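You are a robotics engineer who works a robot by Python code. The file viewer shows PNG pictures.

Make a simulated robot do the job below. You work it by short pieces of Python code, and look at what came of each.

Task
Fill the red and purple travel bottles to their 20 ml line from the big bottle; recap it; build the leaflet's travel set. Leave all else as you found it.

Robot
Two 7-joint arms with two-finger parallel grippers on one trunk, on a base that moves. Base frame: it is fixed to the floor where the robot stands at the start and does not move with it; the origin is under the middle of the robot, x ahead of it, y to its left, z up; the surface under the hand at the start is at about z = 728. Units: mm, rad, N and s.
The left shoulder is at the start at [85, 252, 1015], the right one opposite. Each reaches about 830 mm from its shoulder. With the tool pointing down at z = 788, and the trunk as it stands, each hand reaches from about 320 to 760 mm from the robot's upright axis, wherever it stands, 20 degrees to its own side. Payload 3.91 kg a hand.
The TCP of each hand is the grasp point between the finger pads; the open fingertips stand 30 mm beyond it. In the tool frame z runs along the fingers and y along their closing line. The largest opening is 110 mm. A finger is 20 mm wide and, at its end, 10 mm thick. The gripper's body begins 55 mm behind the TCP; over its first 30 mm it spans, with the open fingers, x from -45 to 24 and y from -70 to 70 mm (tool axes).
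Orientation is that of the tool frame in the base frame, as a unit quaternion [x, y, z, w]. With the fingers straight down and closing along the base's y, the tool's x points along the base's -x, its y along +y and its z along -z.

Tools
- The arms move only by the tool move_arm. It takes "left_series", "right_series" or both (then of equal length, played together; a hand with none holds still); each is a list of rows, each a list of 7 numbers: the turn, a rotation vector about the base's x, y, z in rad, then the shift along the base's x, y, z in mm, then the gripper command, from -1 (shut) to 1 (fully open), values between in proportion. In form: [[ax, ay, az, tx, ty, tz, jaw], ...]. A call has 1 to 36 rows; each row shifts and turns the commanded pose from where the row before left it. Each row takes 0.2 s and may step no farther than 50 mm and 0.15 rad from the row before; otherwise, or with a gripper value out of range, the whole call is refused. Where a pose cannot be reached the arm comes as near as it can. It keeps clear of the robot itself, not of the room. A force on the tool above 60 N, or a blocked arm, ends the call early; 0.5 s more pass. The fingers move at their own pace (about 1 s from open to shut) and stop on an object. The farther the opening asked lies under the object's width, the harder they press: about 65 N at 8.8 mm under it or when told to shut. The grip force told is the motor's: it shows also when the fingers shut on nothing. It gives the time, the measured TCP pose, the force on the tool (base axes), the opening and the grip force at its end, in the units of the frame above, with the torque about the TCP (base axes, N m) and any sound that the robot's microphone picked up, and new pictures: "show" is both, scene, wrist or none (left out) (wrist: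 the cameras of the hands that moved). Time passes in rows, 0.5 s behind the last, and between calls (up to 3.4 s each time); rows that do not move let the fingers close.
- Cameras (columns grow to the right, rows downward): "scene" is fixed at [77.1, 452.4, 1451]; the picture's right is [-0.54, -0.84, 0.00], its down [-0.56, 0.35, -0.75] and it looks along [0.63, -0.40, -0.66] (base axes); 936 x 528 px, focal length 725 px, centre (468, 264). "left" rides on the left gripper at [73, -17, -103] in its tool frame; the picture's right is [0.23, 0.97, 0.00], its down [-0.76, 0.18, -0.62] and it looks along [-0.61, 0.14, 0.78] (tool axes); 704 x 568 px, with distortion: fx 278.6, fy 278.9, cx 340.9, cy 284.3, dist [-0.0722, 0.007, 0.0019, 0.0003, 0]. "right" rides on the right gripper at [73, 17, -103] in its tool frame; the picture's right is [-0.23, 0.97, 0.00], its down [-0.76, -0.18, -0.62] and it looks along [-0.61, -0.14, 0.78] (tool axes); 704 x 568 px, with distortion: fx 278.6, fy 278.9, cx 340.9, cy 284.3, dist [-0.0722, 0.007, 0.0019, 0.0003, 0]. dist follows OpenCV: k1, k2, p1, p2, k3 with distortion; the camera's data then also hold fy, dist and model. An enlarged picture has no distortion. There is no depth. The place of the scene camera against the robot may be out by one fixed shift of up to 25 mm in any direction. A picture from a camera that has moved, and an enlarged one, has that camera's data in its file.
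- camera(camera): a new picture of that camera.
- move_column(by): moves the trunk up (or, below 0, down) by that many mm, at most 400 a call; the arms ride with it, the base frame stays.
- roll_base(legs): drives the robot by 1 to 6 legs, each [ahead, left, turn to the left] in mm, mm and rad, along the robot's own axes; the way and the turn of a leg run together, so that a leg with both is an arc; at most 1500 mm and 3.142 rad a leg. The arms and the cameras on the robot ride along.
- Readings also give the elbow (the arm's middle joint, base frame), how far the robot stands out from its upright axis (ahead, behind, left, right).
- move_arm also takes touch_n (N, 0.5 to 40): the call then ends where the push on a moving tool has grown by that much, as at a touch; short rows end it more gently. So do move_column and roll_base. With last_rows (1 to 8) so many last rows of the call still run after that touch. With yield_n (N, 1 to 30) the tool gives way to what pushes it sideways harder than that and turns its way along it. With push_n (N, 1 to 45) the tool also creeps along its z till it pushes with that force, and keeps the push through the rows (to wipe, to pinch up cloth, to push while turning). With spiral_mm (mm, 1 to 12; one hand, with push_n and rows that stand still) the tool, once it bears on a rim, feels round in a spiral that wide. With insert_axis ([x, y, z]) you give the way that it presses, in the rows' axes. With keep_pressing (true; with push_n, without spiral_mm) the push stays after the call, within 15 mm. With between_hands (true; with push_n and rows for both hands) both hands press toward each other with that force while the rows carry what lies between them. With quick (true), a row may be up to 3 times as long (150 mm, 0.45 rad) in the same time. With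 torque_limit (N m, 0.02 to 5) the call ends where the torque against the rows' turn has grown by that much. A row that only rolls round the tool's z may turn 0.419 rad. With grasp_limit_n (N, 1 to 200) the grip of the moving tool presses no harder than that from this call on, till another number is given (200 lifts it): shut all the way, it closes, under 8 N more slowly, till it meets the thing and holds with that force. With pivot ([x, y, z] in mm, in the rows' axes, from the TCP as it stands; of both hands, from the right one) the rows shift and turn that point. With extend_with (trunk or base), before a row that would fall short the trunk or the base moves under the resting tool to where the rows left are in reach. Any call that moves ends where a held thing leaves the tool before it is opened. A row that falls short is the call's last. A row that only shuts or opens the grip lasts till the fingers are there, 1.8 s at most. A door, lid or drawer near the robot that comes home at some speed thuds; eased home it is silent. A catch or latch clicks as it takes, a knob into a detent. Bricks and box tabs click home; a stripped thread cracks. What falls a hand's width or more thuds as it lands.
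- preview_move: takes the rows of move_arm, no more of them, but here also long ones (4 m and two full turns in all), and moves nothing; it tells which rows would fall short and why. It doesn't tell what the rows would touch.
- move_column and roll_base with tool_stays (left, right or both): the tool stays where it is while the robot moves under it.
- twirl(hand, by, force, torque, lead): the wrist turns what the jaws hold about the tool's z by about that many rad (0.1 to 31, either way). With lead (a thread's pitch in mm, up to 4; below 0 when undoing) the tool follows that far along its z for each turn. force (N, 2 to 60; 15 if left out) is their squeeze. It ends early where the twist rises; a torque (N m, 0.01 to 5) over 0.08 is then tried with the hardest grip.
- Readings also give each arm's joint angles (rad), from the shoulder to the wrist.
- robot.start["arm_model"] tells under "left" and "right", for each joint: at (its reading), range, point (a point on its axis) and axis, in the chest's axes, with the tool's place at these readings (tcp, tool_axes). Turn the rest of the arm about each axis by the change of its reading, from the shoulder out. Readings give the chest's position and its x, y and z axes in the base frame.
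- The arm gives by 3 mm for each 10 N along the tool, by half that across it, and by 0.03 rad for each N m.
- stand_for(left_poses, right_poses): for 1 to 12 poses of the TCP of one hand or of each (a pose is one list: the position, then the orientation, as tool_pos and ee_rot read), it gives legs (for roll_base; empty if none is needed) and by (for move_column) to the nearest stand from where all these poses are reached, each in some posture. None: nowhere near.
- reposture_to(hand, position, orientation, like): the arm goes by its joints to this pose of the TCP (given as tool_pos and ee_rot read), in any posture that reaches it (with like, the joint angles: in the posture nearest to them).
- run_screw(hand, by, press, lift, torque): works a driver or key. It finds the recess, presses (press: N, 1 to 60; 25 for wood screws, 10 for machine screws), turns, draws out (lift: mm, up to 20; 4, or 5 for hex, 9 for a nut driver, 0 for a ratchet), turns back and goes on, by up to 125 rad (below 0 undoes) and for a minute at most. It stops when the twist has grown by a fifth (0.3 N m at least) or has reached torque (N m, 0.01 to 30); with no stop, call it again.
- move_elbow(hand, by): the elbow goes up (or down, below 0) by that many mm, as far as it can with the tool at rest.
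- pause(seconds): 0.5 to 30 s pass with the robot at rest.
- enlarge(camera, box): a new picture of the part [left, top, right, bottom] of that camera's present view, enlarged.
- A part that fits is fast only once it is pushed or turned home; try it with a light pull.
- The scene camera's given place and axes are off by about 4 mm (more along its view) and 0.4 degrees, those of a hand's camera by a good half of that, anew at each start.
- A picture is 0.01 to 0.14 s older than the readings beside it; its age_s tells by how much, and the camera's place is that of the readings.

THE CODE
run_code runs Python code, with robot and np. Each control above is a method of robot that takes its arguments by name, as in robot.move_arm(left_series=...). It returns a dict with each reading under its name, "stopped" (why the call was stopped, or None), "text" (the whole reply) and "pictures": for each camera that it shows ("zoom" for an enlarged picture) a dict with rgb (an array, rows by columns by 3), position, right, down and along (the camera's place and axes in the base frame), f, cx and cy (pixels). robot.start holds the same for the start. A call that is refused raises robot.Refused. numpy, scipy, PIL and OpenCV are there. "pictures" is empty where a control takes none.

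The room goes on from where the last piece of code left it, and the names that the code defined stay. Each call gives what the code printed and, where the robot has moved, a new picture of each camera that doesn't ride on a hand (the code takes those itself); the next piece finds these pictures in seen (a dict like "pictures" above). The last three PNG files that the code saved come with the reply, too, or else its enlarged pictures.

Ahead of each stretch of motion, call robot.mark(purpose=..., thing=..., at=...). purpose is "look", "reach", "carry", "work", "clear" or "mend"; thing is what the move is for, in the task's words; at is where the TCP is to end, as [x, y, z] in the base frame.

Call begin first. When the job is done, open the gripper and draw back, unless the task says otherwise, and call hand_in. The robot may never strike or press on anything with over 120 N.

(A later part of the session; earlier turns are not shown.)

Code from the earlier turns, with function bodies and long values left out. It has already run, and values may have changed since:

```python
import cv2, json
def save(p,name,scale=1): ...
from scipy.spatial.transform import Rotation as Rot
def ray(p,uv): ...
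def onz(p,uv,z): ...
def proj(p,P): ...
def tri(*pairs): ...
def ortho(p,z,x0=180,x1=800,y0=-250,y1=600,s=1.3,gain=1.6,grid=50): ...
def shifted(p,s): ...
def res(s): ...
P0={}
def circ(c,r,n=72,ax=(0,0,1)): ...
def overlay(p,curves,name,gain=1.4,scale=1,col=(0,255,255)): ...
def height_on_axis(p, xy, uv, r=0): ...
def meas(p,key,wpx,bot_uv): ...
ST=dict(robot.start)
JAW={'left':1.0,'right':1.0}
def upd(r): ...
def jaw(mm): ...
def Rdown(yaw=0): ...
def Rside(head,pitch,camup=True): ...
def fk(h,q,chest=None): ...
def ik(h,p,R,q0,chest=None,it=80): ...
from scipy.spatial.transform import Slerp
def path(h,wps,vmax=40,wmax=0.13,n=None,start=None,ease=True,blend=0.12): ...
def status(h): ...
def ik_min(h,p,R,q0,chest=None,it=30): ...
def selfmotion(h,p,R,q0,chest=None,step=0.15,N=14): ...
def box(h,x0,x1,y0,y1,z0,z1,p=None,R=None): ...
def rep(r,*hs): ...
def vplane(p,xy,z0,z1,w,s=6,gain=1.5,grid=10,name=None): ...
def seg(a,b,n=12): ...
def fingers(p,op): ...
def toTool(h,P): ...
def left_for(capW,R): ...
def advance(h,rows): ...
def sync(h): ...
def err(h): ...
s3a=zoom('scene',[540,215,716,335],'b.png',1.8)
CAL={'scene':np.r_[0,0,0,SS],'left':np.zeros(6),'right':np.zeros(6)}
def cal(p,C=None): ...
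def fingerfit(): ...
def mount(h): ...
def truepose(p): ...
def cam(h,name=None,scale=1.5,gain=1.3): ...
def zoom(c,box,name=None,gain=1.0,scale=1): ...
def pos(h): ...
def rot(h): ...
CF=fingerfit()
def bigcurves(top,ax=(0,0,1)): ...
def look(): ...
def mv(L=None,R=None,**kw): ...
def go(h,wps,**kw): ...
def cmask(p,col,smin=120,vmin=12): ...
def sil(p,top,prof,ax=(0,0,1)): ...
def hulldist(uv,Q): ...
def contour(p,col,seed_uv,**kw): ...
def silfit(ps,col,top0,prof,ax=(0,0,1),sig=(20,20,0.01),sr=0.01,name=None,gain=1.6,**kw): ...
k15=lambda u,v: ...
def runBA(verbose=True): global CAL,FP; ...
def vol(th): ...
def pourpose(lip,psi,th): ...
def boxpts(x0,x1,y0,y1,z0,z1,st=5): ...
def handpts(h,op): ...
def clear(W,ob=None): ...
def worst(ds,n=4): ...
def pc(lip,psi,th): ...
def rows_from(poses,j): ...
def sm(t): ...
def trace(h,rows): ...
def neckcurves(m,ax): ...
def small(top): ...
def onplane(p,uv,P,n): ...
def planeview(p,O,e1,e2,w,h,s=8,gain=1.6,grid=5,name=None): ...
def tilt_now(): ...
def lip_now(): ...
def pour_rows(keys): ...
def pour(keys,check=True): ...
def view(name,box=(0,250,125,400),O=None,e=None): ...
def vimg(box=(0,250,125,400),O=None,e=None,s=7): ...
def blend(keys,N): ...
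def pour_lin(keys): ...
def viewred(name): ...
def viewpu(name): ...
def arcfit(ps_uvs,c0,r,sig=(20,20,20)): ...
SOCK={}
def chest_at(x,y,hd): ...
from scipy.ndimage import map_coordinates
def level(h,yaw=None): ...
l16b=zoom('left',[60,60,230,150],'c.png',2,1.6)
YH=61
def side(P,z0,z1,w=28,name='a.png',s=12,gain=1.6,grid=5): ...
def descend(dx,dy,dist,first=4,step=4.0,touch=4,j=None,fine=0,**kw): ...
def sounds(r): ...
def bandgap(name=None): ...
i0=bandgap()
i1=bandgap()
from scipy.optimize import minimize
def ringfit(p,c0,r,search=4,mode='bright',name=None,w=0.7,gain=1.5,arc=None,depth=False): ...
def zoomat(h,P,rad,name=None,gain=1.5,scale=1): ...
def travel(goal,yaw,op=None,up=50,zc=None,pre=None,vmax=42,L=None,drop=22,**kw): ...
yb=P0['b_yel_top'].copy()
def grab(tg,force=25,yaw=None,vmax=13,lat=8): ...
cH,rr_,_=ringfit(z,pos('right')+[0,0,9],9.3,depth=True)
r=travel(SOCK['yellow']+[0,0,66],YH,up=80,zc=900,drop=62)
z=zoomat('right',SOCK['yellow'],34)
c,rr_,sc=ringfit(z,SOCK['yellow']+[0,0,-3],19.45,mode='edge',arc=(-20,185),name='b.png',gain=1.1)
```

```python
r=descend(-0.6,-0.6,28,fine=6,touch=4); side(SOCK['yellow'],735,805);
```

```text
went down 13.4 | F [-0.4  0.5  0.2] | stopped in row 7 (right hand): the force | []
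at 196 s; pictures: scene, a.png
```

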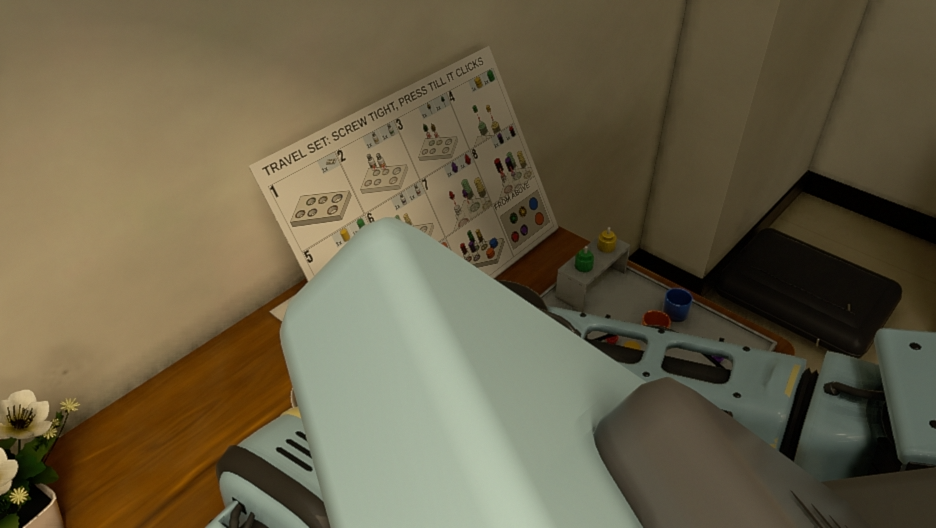

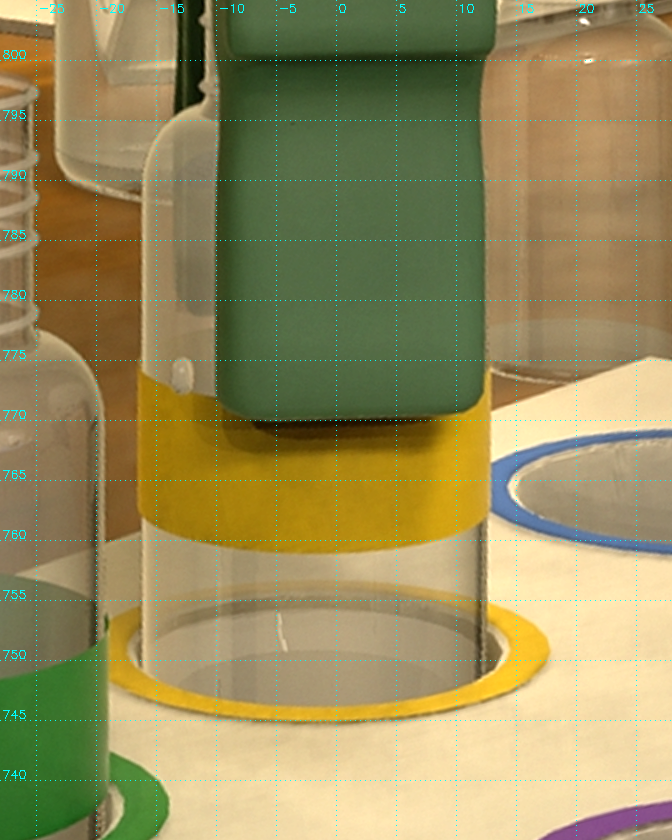

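```python
z=zoomat('right',SOCK['yellow'],34); c,rr_,sc=ringfit(z,SOCK['yellow']+[0,0,-3],19.45,mode='edge',arc=(0,180),name='b.png',gain=1.1); o=toTool('right',c); print(rr_,sc,o)
r=descend(0.2,np.clip(o[1],-1,1),15,first=2,step=3,fine=5,touch=7); side(SOCK['yellow'],735,805);
```

```text
19.43 8.2 [-0.7  0.7 55.8]
went down 9.4 | F [0.3 0.2 0.9] | stopped in row 8 (right hand): the force | []
at 198 s; pictures: scene, b.png, a.png
```

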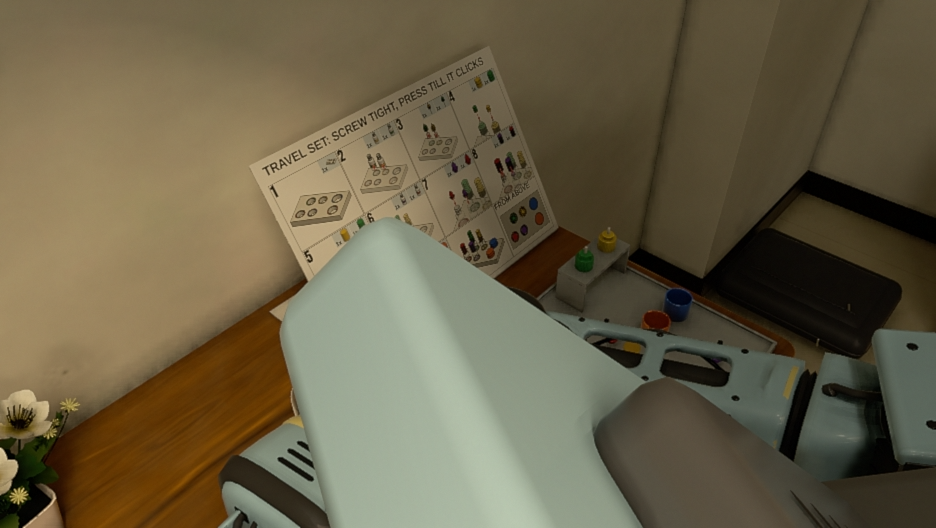

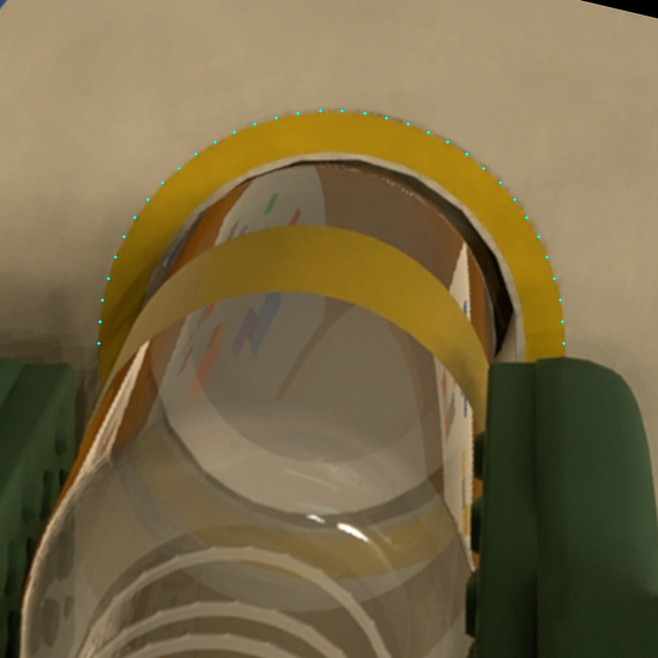

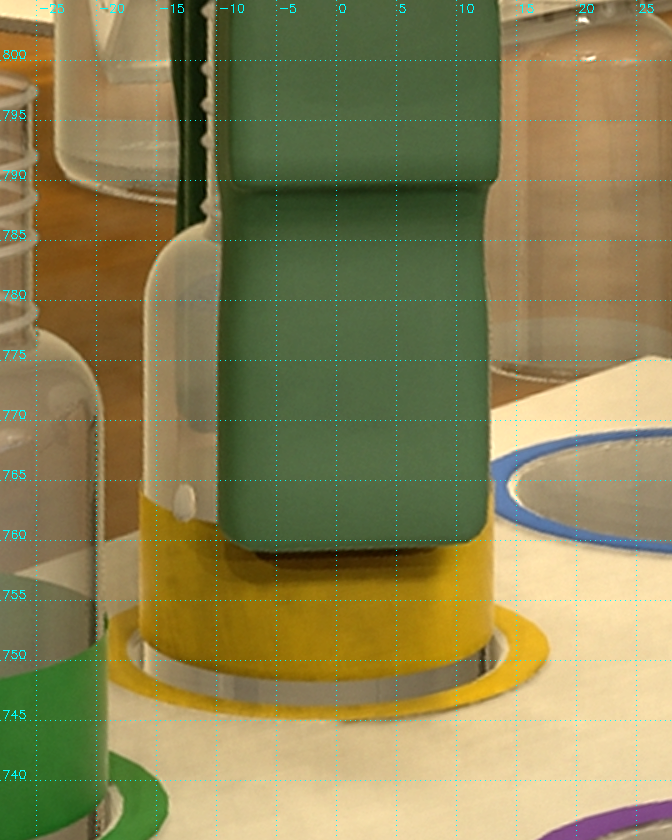

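```python
pg_,py_=P0['pump_g'],P0['pump_y']
uv=proj(cal(cam('left')),pg_-[0,0,30])[0]; zl=cal(zoom('left',[uv[0]-40,uv[1]-35,uv[0]+40,uv[1]+35]))
vplane(zl,pg_,730,835,45,s=8,gain=2.2,grid=5,name='a.png')
vplane(cal(s3a),py_,775,835,22,s=14,gain=2,grid=5,name='b.png')
vplane(cal(l16b),pg_,730,835,45,s=8,gain=2.2,grid=5,name='c.png');
```

```text
at 198 s; pictures: a.png, b.png, c.png
```

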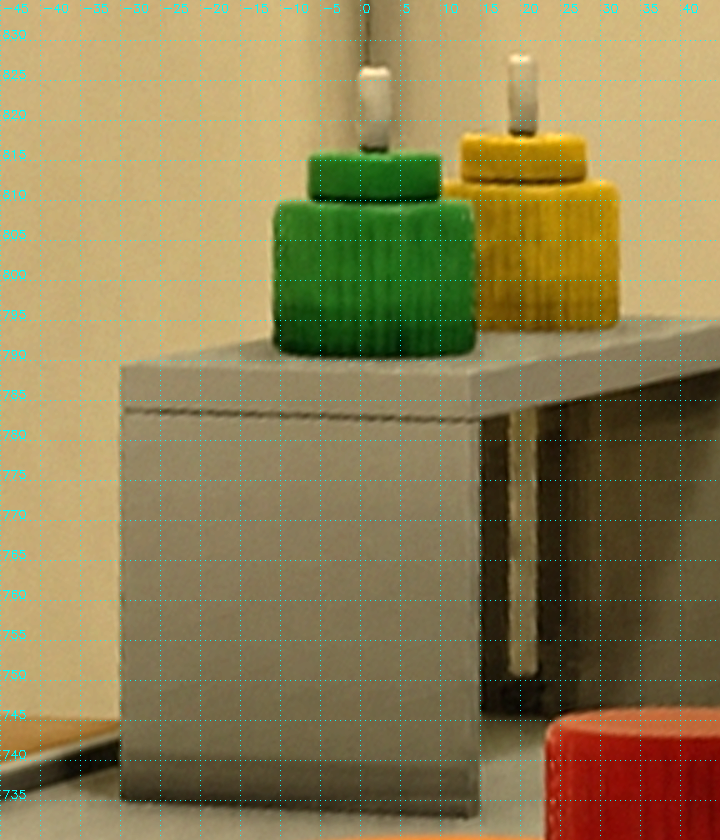

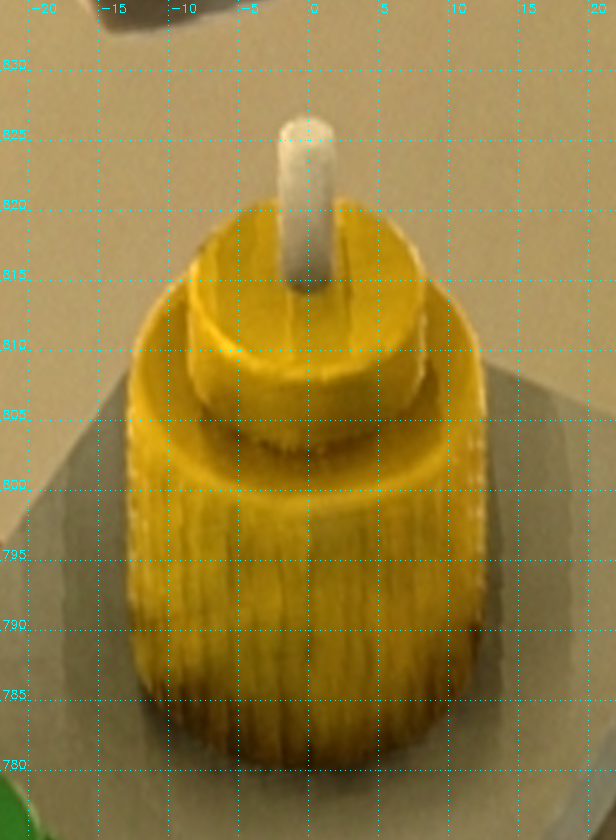

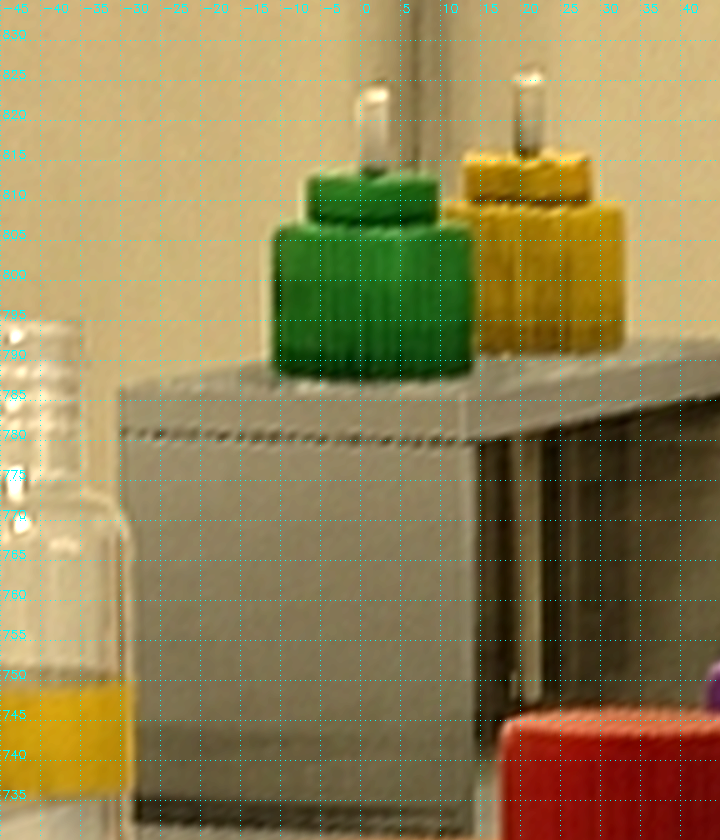

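```python
def steady_pose(k,head,back=0,phi=28,zg=765.5):
    R=Rside(head,phi,False); G=np.r_[BOT[k][:2],zg]; return G-(24+back)*R.apply([0,0,1]),R
BOT={k:SOCK[k]+[-0.7,0.9,0] for k in ('green','yellow','red','purple')}
pp,Rp=steady_pose('green',-35,back=38)
rl=[[0]*6+[JAW['left']]]*5+go('left',[(pp,Rp,52)],vmax=22)
pgs=pg_-[0,0,10]
robot.mark(purpose='reach',thing='green pump',at=list(map(float,pg_+[0,0,3])))
r=travel(pgs+[0,0,38],YH,op=38,up=52,pre=[[0]*6+[jaw(38)]]*2,zc=890,L=rl); rep(r,'left','right')
PUMP=[(0,8.0),(0.4,8.4),(6,8.4),(6,11.6),(7,12.6),(24.5,12.6)]
z=zoomat('right',pgs-[0,0,10],26); t,dr,q=silfit(z,'green',pgs,PUMP,sig=(9,9,1.5),sr=0.01,name='a.png',smin=150); print(t,dr,q,toTool('right',t))
c,rr_,sc=ringfit(z,t,8.3,mode='edge',search=2); print(c,rr_,sc,toTool('right',c))
L19=cam('left','b.png'); R19=cam('right','c.png')
```

```text
t 203.6 stopped: None
left p=[269.6 568.3 794.5] F=[ 0.3 -0.5 -0.2] T=[0.0, 0.03, 0.01] open=52.3 grip=0.0 q=[1.69, 0.79, -1.33, 1.8, 1.86, -0.58, -0.75] elbow [-173.1  706.3  904.9]
right p=[630.9 -93.5 852.1] F=[-0.4  0.2  0.1] T=[0.04, 0.03, 0.0] open=37.4 grip=0.0 q=[2.0, 1.72, -1.35, 1.55, 1.6, -1.62, -0.48] elbow [ 359.7 -233.6 1026.8]
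  > left joints allow a turn about the tool's z of: [2.269, -4.363]
  > right joints allow a turn about the tool's z of: [3.491, -2.443]
[629.6 -95.1 814.6] -0.00013421068907241236 0.11974110032362459 [ 2.   0.4 37.5]
[628.6 -95.4 814.6] 8.43 5.3 [ 2.8  1.1 37.5]
at 204 s; pictures: scene, a.png, b.png, c.png
```

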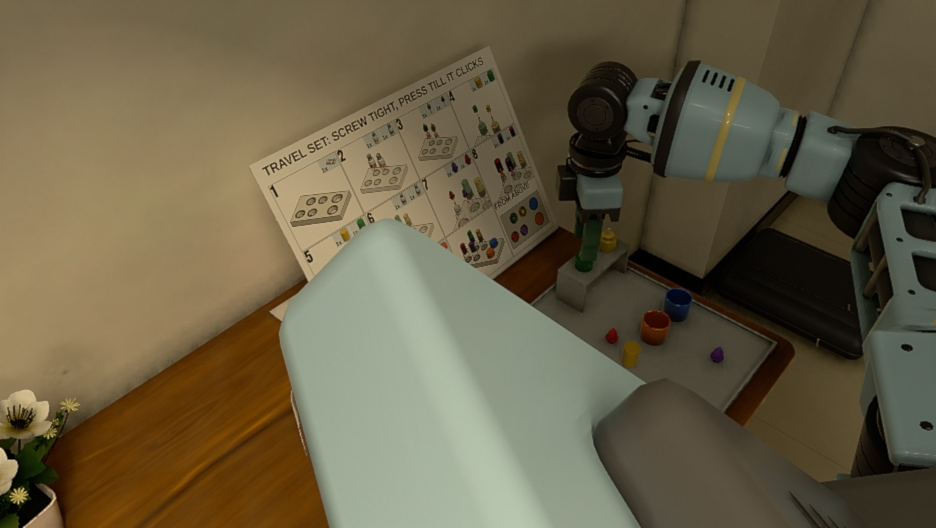

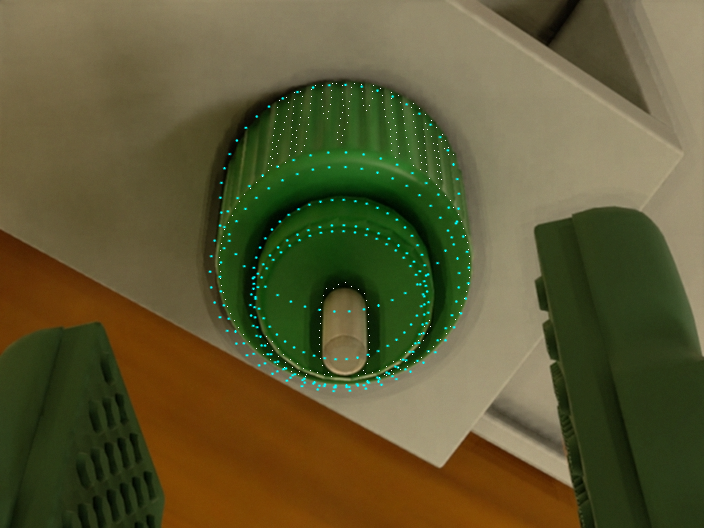

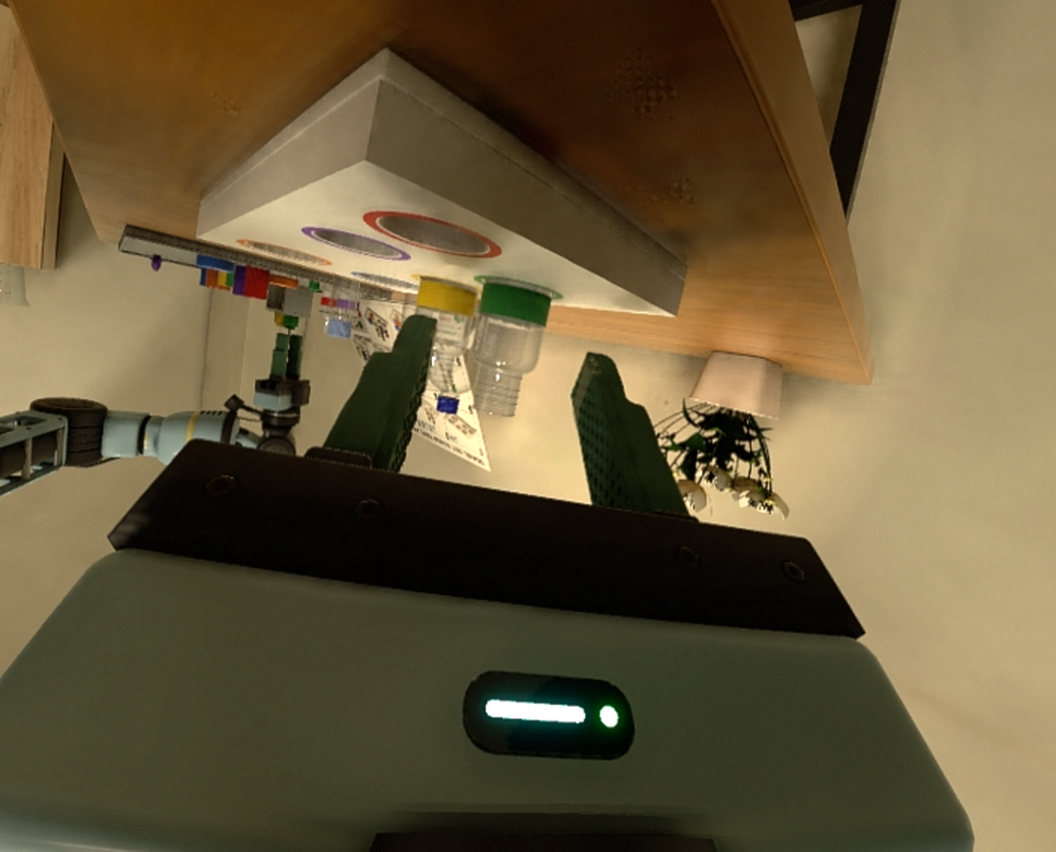

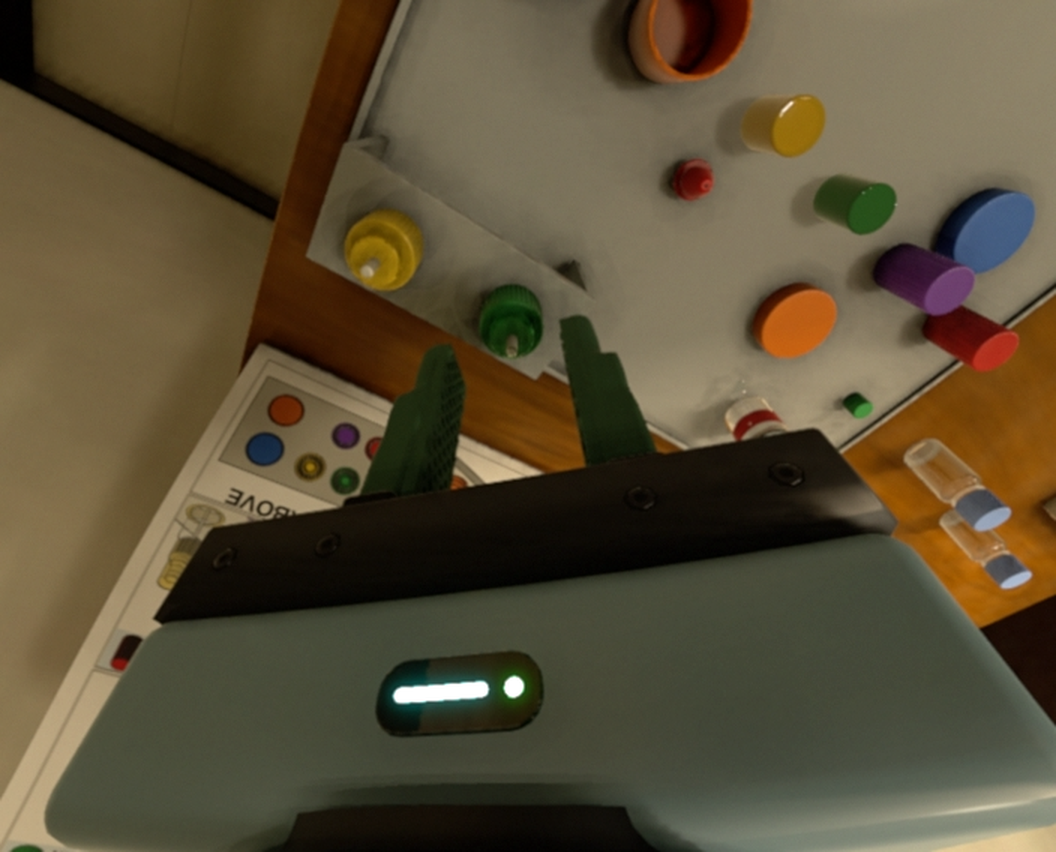

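```python
for sm_ in (70,100):
    t,dr,q=silfit(z,'green',c,PUMP,sig=(9,9,1.5),sr=0.01,name='b.png',smin=sm_,vmin=6); print(t,dr,q,toTool('right',t))
CAL['left']=CF['left'].copy()
def bandfit(k,name='a.png'):
    """bottle in the holder, from its coloured band in the left camera"""
    top=np.r_[BOT[k][:2],764.5]
    zl=zoomat('left',top,30)
    t,dr,q=silfit(zl,k,top,[(0,14.5),(12.3,14.5)],sig=(6,6,6),name=name,smin=150); return t,q
tb,q=bandfit('green'); print(tb,q,BOT['green'])
side(BOT['green'],740,810,name='c.png',s=10);
```

```text
[629.3 -95.  814.1] -0.00022801134795367385 0.16339869281045752 [ 2.1  0.6 38. ]
[629.3 -95.  814.1] -0.00022801134795367385 0.16339869281045752 [ 2.1  0.6 38. ]
[318.4 534.5 764.7] 0.46005509641873277 [314.7 535.6 750.4]
at 204 s; pictures: b.png, a.png, c.png
```

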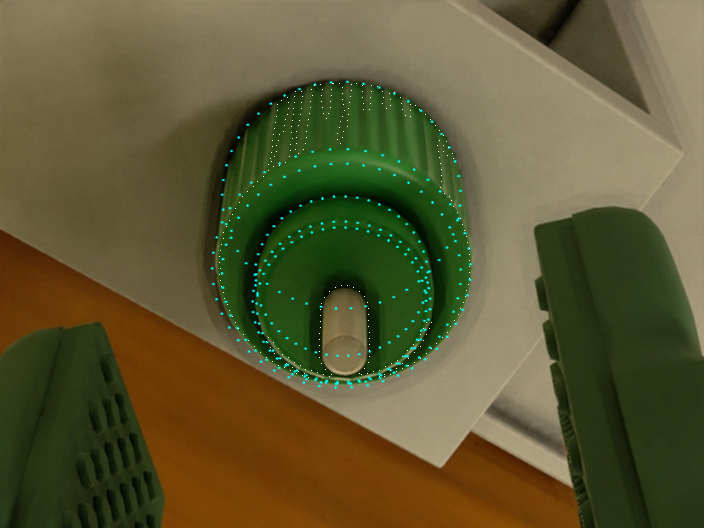

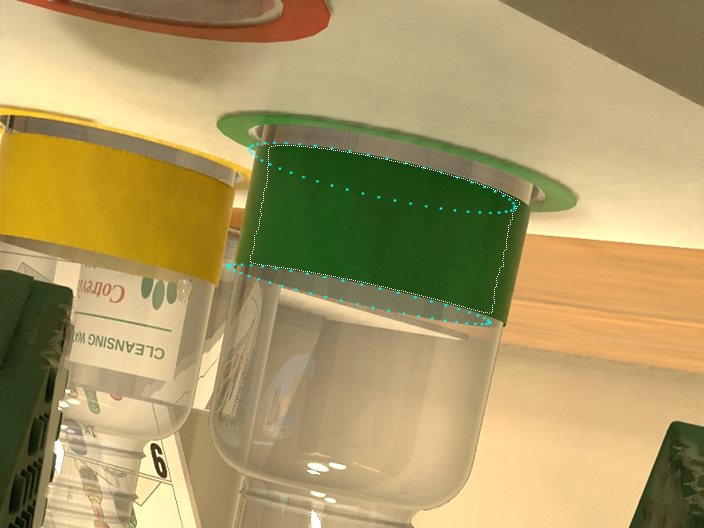

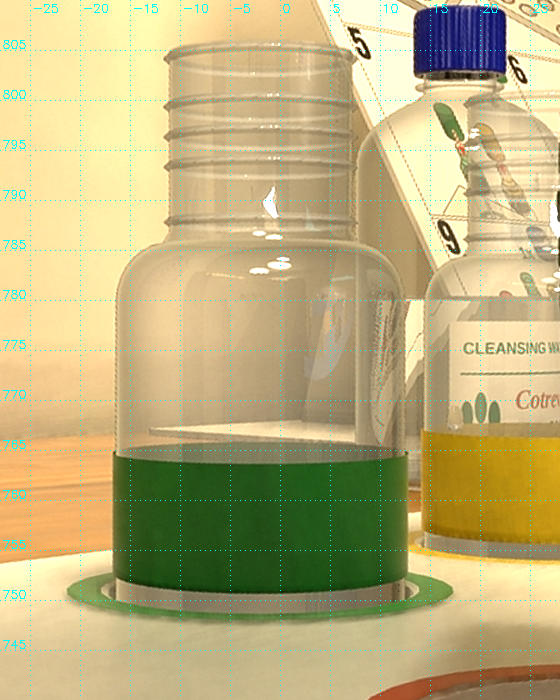

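```python
def evec(P):
    d=np.array(P[:2])-cal(cam('left'))['position'][:2]; d/=np.linalg.norm(d); return np.array([d[1],-d[0],0])
BOTL={'green':BOT['green']-2.0*evec(BOT['green'])}
Rp=Rside(-35,28,False); pl=np.r_[BOTL['green'][:2],766.0]-24*Rp.apply([0,0,1])
tg=pos('right')+rot('right').apply([2.5,1.0,37.8-13])
rr=go('right',[(np.r_[tg[:2],pos('right')[2]-8],level('right')),(tg,None,34)],vmax=8)
rl=go('left',[(pl,Rp,40)],n=len(rr))
robot.mark(purpose='reach',thing='green pump and green travel bottle',at=list(map(float,tg)))
r=mv(L=rl,R=rr); rep(r,'left','right'); print(pl-pos('left'))
z=zoomat('right',tg-[0,0,20],26,'b.png',1.6); c,rr_,sc=ringfit(z,pos('right')-[0,0,13],8.4,mode='edge',search=2); print(rr_,sc,toTool('right',c))
side(BOTL['green'],740,800,name='a.png',s=10,w=35)
s=zoom('scene',[520,200,676,288],'c.png',2)
```

```text
t 205.3 stopped: None
left p=[300.1 549.  776.4] F=[-0.4  0.   0.3] T=[-0.02, 0.04, 0.04] open=40.3 grip=0.0 q=[1.68, 0.68, -1.36, 1.72, 1.8, -0.55, -0.72] elbow [-139.5  693.5  892. ]
right p=[630.3 -93.8 829.4] F=[-1.3  0.  -0.4] T=[-0.04, -0.02, -0.02] open=35.8 grip=0.0 q=[1.96, 1.72, -1.39, 1.56, 1.6, -1.54, -0.48] elbow [ 357.9 -237.1 1028.7]
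  > left joints allow a turn about the tool's z of: [2.269, -4.363]
  > right joints allow a turn about the tool's z of: [3.491, -2.443]
[-1.7  0.5  0.8]
8.44 4.9 [ 1.4  0.3 13. ]
at 205 s; pictures: scene, b.png, a.png, c.png
```

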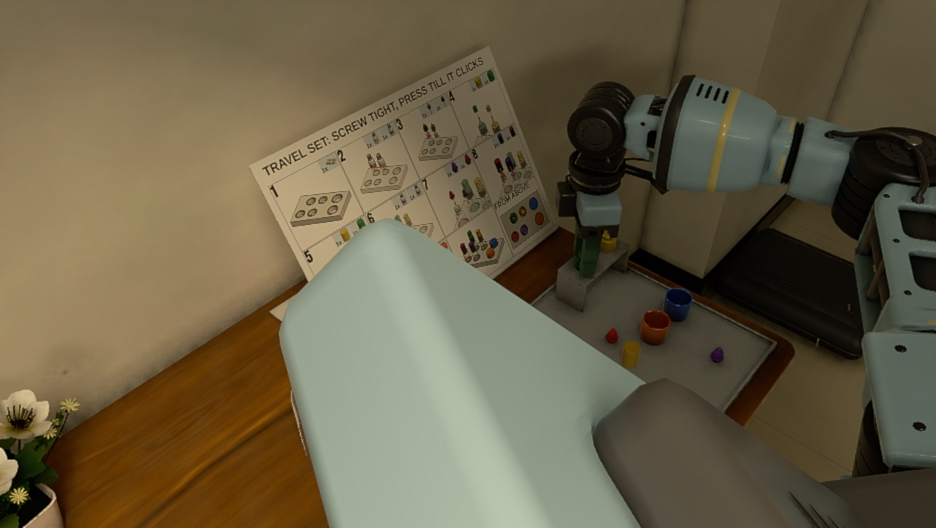

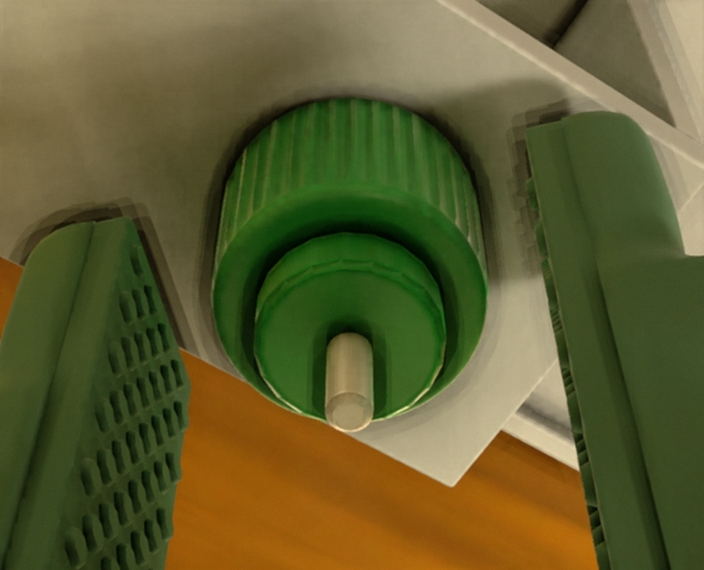

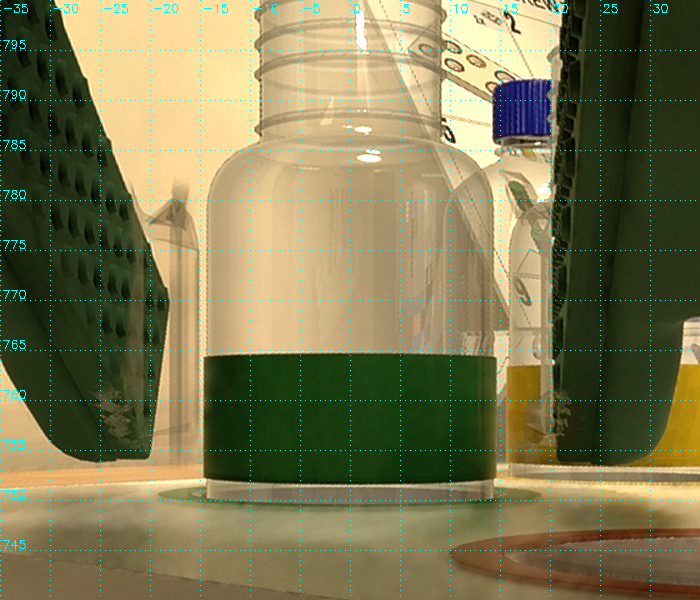

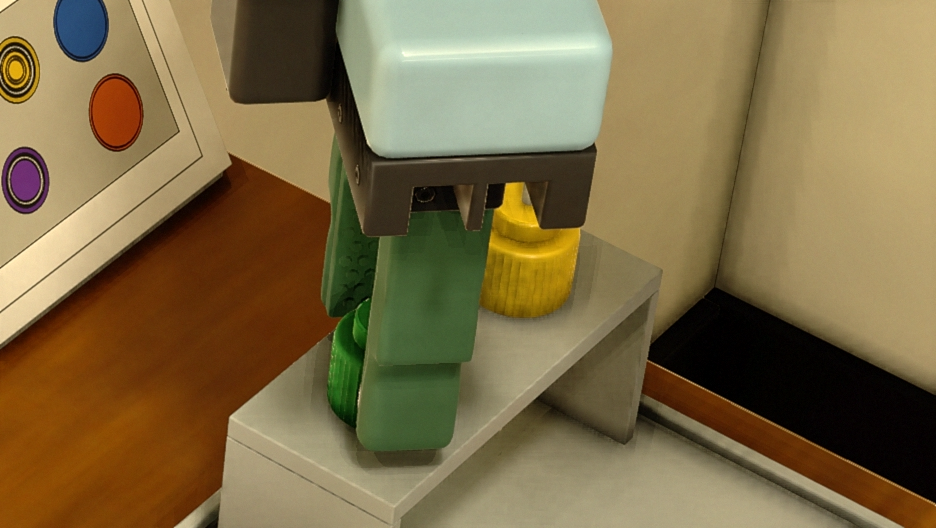

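```python
sc_=cal(s); o=z['position']; cur=[]
for zz in (11,13,15):
    P=o+(c-o)*(103+zz)/(103+13.0); print(zz,toTool('right',P),P); cur.append(proj(sc_,circ(P-[0,0,15],12.6,200))[:,0].min())
print(cur)
fp=lambda x,y,zz: proj(sc_,pos('right')+rot('right').apply([x,y,zz]))[0]
print([fp(x,y,zz) for x,y,zz in [(-10,17.9,25),(-10,28,25),(10,28,25),(10,17.9,25),(-10,-17.9,25),(-10,-28,25),(0,28,30)]])
overlay(sc_,fingers({'tp':pos('right'),'tR':rot('right')},35.8)+[circ(c-[0,0,6.5],12.6),circ(c-[0,0,24.5],12.6),circ(c,8.4)],'a.png',2,1.5);
```

```text
11 [ 2.7  0.6 11. ] [628.5 -95.9 818.4]
13 [ 1.4  0.3 13. ] [629.3 -95.  816.4]
15 [ 0.2  0.  15. ] [630.2 -94.  814.3]
[np.float64(348.78045623405865), np.float64(342.4192216425283), np.float64(336.07626020090106)]
[array([362.8, 404.9]), array([370.7, 434.8]), array([459.6, 430.9]), array([451.2, 401.1]), array([336.1, 302.5]), array([328.9, 274.6]), array([412.9, 449.5])]
at 205 s; pictures: a.png
```

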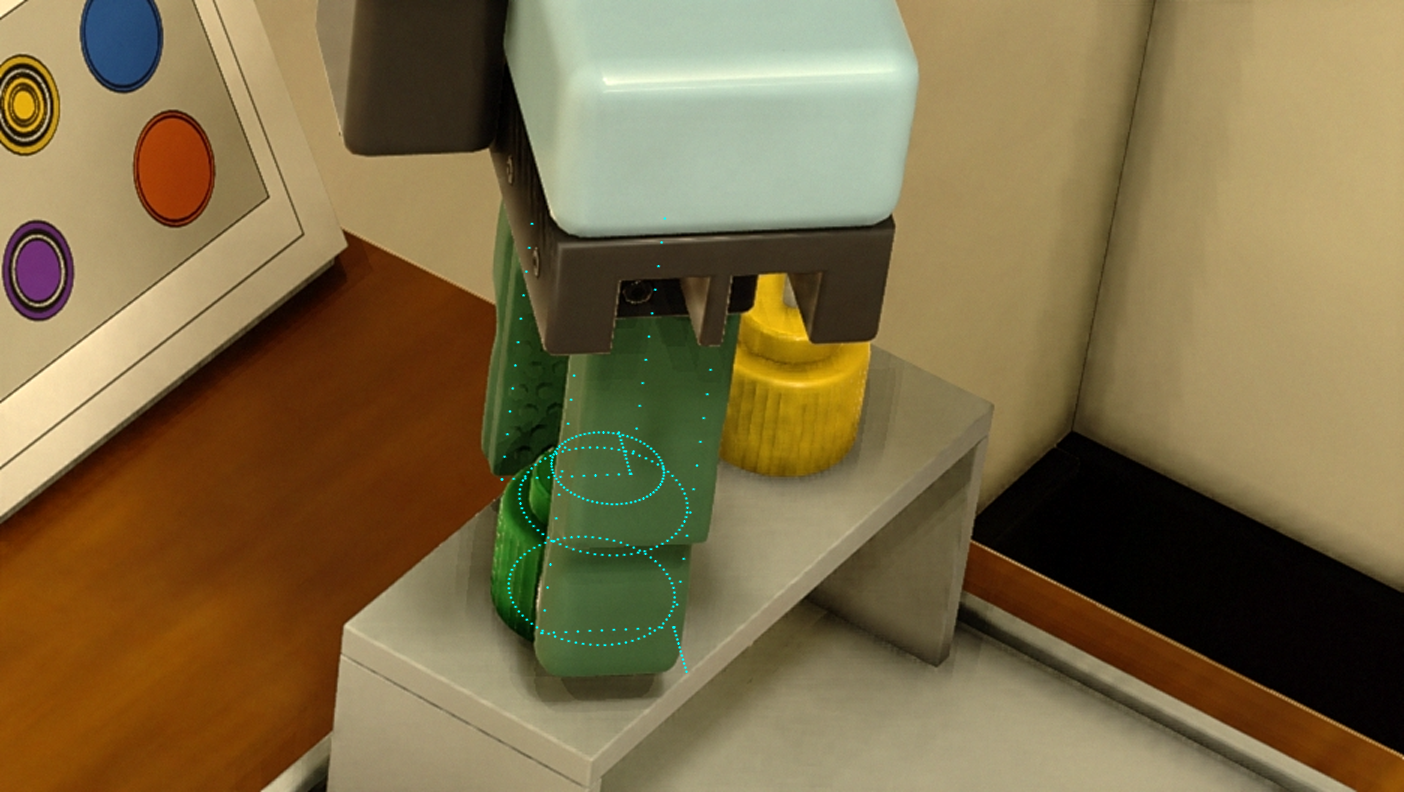

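```python
r=mv(L=[[0]*6+[-1.0]],R=[[0,0,0,0,0,-2,-1.0]],grasp_limit_n=35); rep(r,'left','right')
z=zoomat('right',pos('right')-[0,0,20],26); c,rr_,sc=ringfit(z,pos('right')-[0,0,13],8.58,mode='edge',search=2.5,depth=True); HELD=toTool('right',c); print('shoulder in tool',HELD,rr_,sc)
rimR=np.r_[SOCK['green'][:2]+[-0.5,0.5],800.5]
hov=rimR+[0,0,13+24.5+47+9]
robot.mark(purpose='carry',thing='green pump',at=list(map(float,rimR+[0,0,25])))
pre=[[0,0,0,0,0,dz,-1.0] for dz in (6,14,18,18)]
r=travel(hov,YH,up=14,pre=pre,zc=925,drop=12); rep(r,'right')
z=zoomat('right',rimR+[0,0,20],45,'a.png',1.4,1.3); c,rr_,sc=ringfit(z,rimR,9.3,name='b.png'); print(c,rr_,sc,toTool('right',c))
```

```text
t 205.9 stopped: None
left p=[299.2 548.3 776.9] F=[ 0.1 -1.4  1. ] T=[0.0, 0.01, 0.01] open=28.3 grip=19.7 q=[1.68, 0.69, -1.36, 1.72, 1.8, -0.55, -0.72] elbow [-141.2  697.9  891.9]
right p=[630.4 -94.8 825.6] F=[0.5 0.  0.5] T=[0.02, -0.03, -0.03] open=24.5 grip=23.5 q=[1.96, 1.72, -1.4, 1.56, 1.6, -1.53, -0.48] elbow [ 357.9 -237.1 1028.7]
  > left joints allow a turn about the tool's z of: [2.269, -4.363]
  > right joints allow a turn about the tool's z of: [3.491, -2.443]
shoulder in tool [-0.8 -0.3 14.5] 8.47 4.7
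t 211.4 stopped: None
right p=[315.1 534.6 894. ] F=[-0.2 -0.3 -0.1] T=[-0.02, -0.01, 0.01] open=24.0 grip=31.2 q=[2.22, 0.12, -1.42, 1.31, 1.57, -1.72, 0.88] elbow [ 400.3  239.8 1036.6]
  > right joints allow a turn about the tool's z of: [2.094, -3.84]
[315.7 534.8 800.5] 9.42 9.5 [ 0.  -1.  93.5]
at 211 s; pictures: scene, a.png, b.png
```

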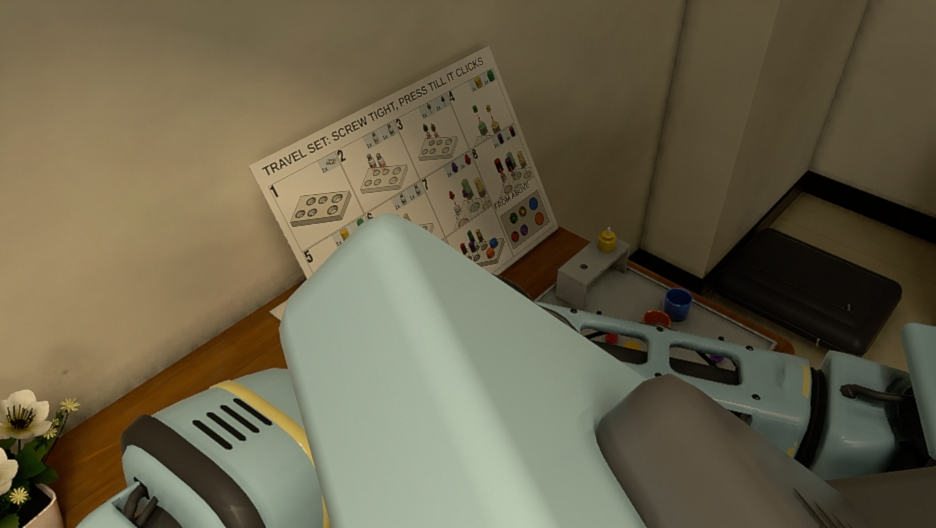

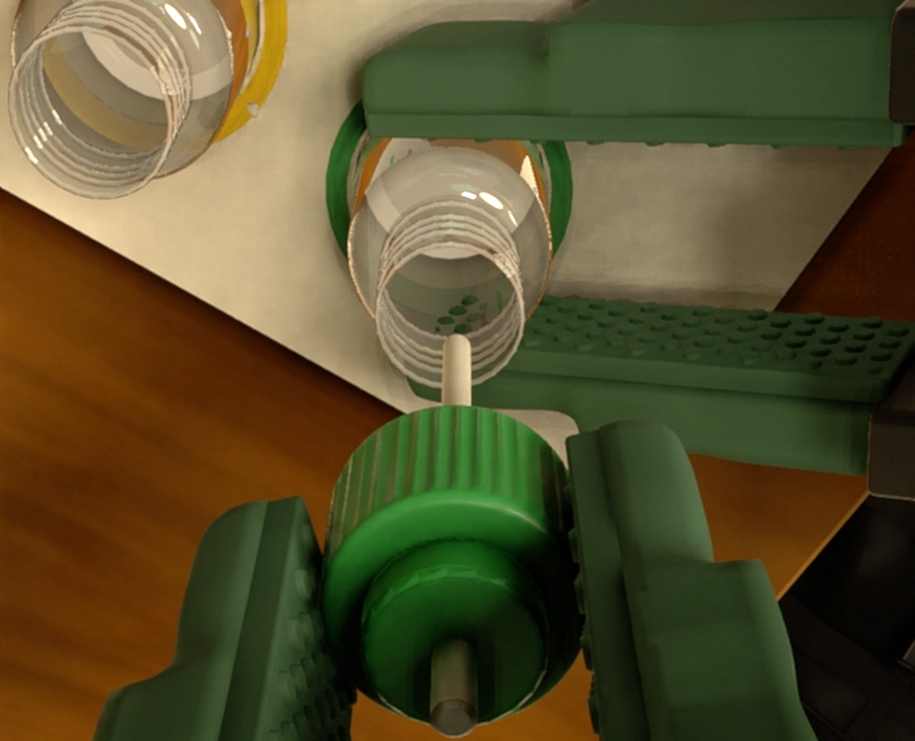

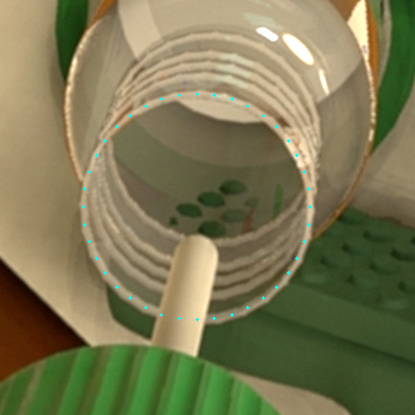

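```python
def rel(h,dx,dy,dz,vmax=14,**kw):
    p=pos(h); d=rot(h).apply([dx,dy,0]); d[2]=0
    rows=go(h,[(p+d+[0,0,-min(dz*0.4,10)],None),(p+d+[0,0,-dz],None)],vmax=vmax)
    return mv(R=rows,**kw)
r=rel('right',0.4,-0.9,41); rep(r,'left','right')
z=zoomat('right',rimR+[0,0,5],26,'a.png',1.4,1.3); c,rr_,sc=ringfit(z,rimR+[0,0,1],9.3,name='b.png',arc=(10,170),search=2.5); print(c,rr_,sc,toTool('right',c))
c2,rr_,sc=ringfit(z,pos('right')-[0,0,13],8.58,mode='edge',search=2.5); print('shoulder in tool',toTool('right',c2),rr_,sc)
```

```text
t 212.7 stopped: None
left p=[299.5 548.  776.9] F=[0.3 0.6 0.9] T=[-0.01, 0.01, -0.01] open=27.8 grip=32.5 q=[1.68, 0.69, -1.36, 1.72, 1.8, -0.55, -0.72] elbow [-144.5  695.8  893.8]
right p=[316.3 534.5 853.1] F=[-1.3  0.2 -0.5] T=[-0.01, 0.02, 0.0] open=24.0 grip=31.0 q=[2.15, 0.12, -1.45, 1.32, 1.51, -1.67, 0.88] elbow [ 400.   238.9 1011.4]
  > right joints allow a turn about the tool's z of: [2.094, -3.84]
[315.7 535.1 801.5] 9.44 9.9 [-0.   0.7 51.7]
shoulder in tool [-0.7 -1.1 13. ] 8.45 3.7
at 213 s; pictures: scene, a.png, b.png
```

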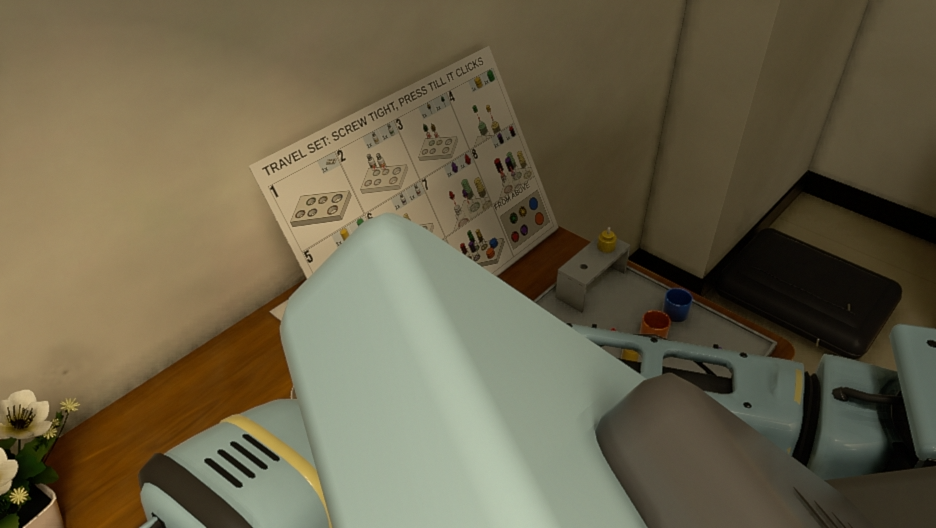

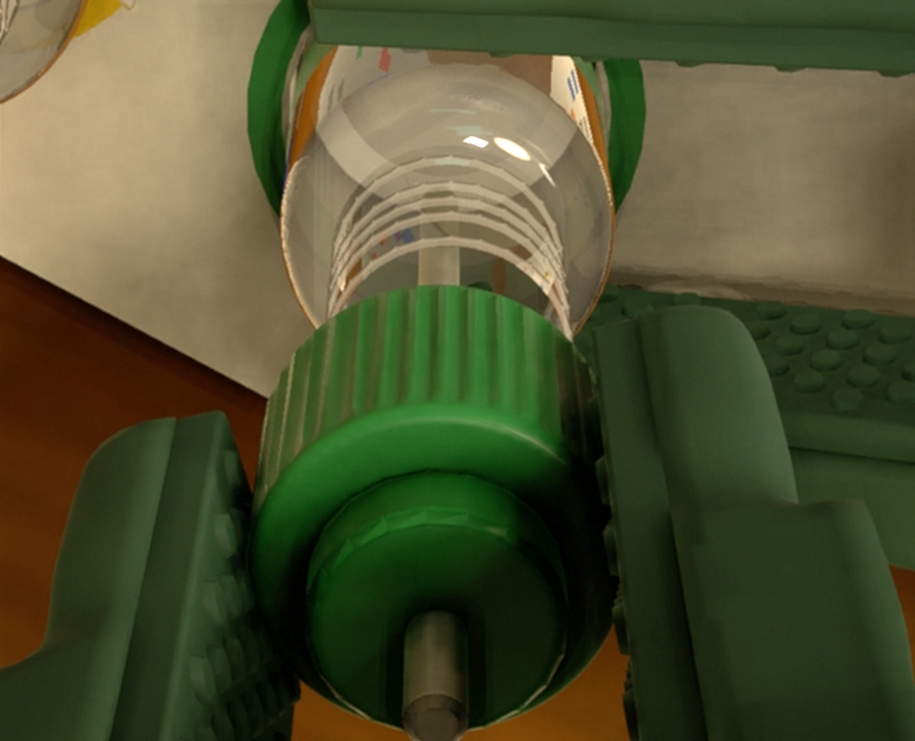

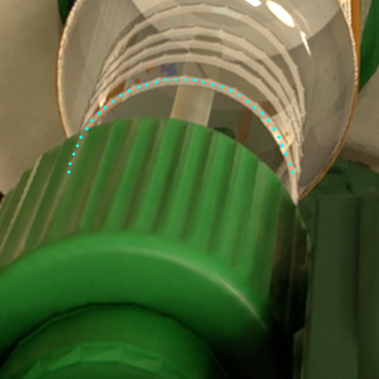

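```python
robot.mark(purpose='work',thing='green pump onto the green bottle',at=list(map(float,pos('right')+[0,0,-27])))
r=descend(0.3,0.7,32,step=3,touch=5)
z=zoomat('right',rimR+[0,0,5],26,'a.png',1.4,1.1)
```

```text
went down 24.1 | F [1.3 0.2 0.2] | stopped in row 12 (right hand): the forc | []
at 216 s; pictures: scene, a.png
```

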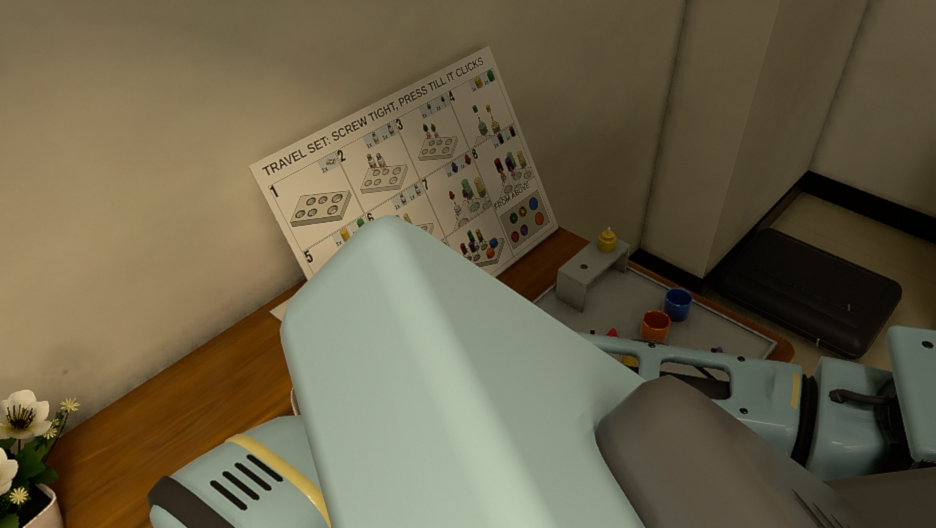

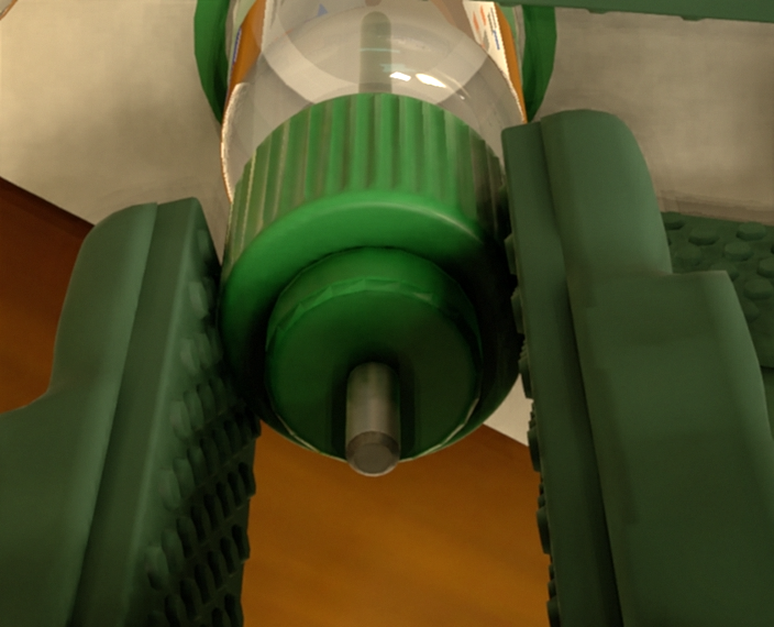

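```python
side(BOTL['green'],745,810,name='a.png',s=11,w=35);
```

```text
at 216 s; pictures: a.png
```

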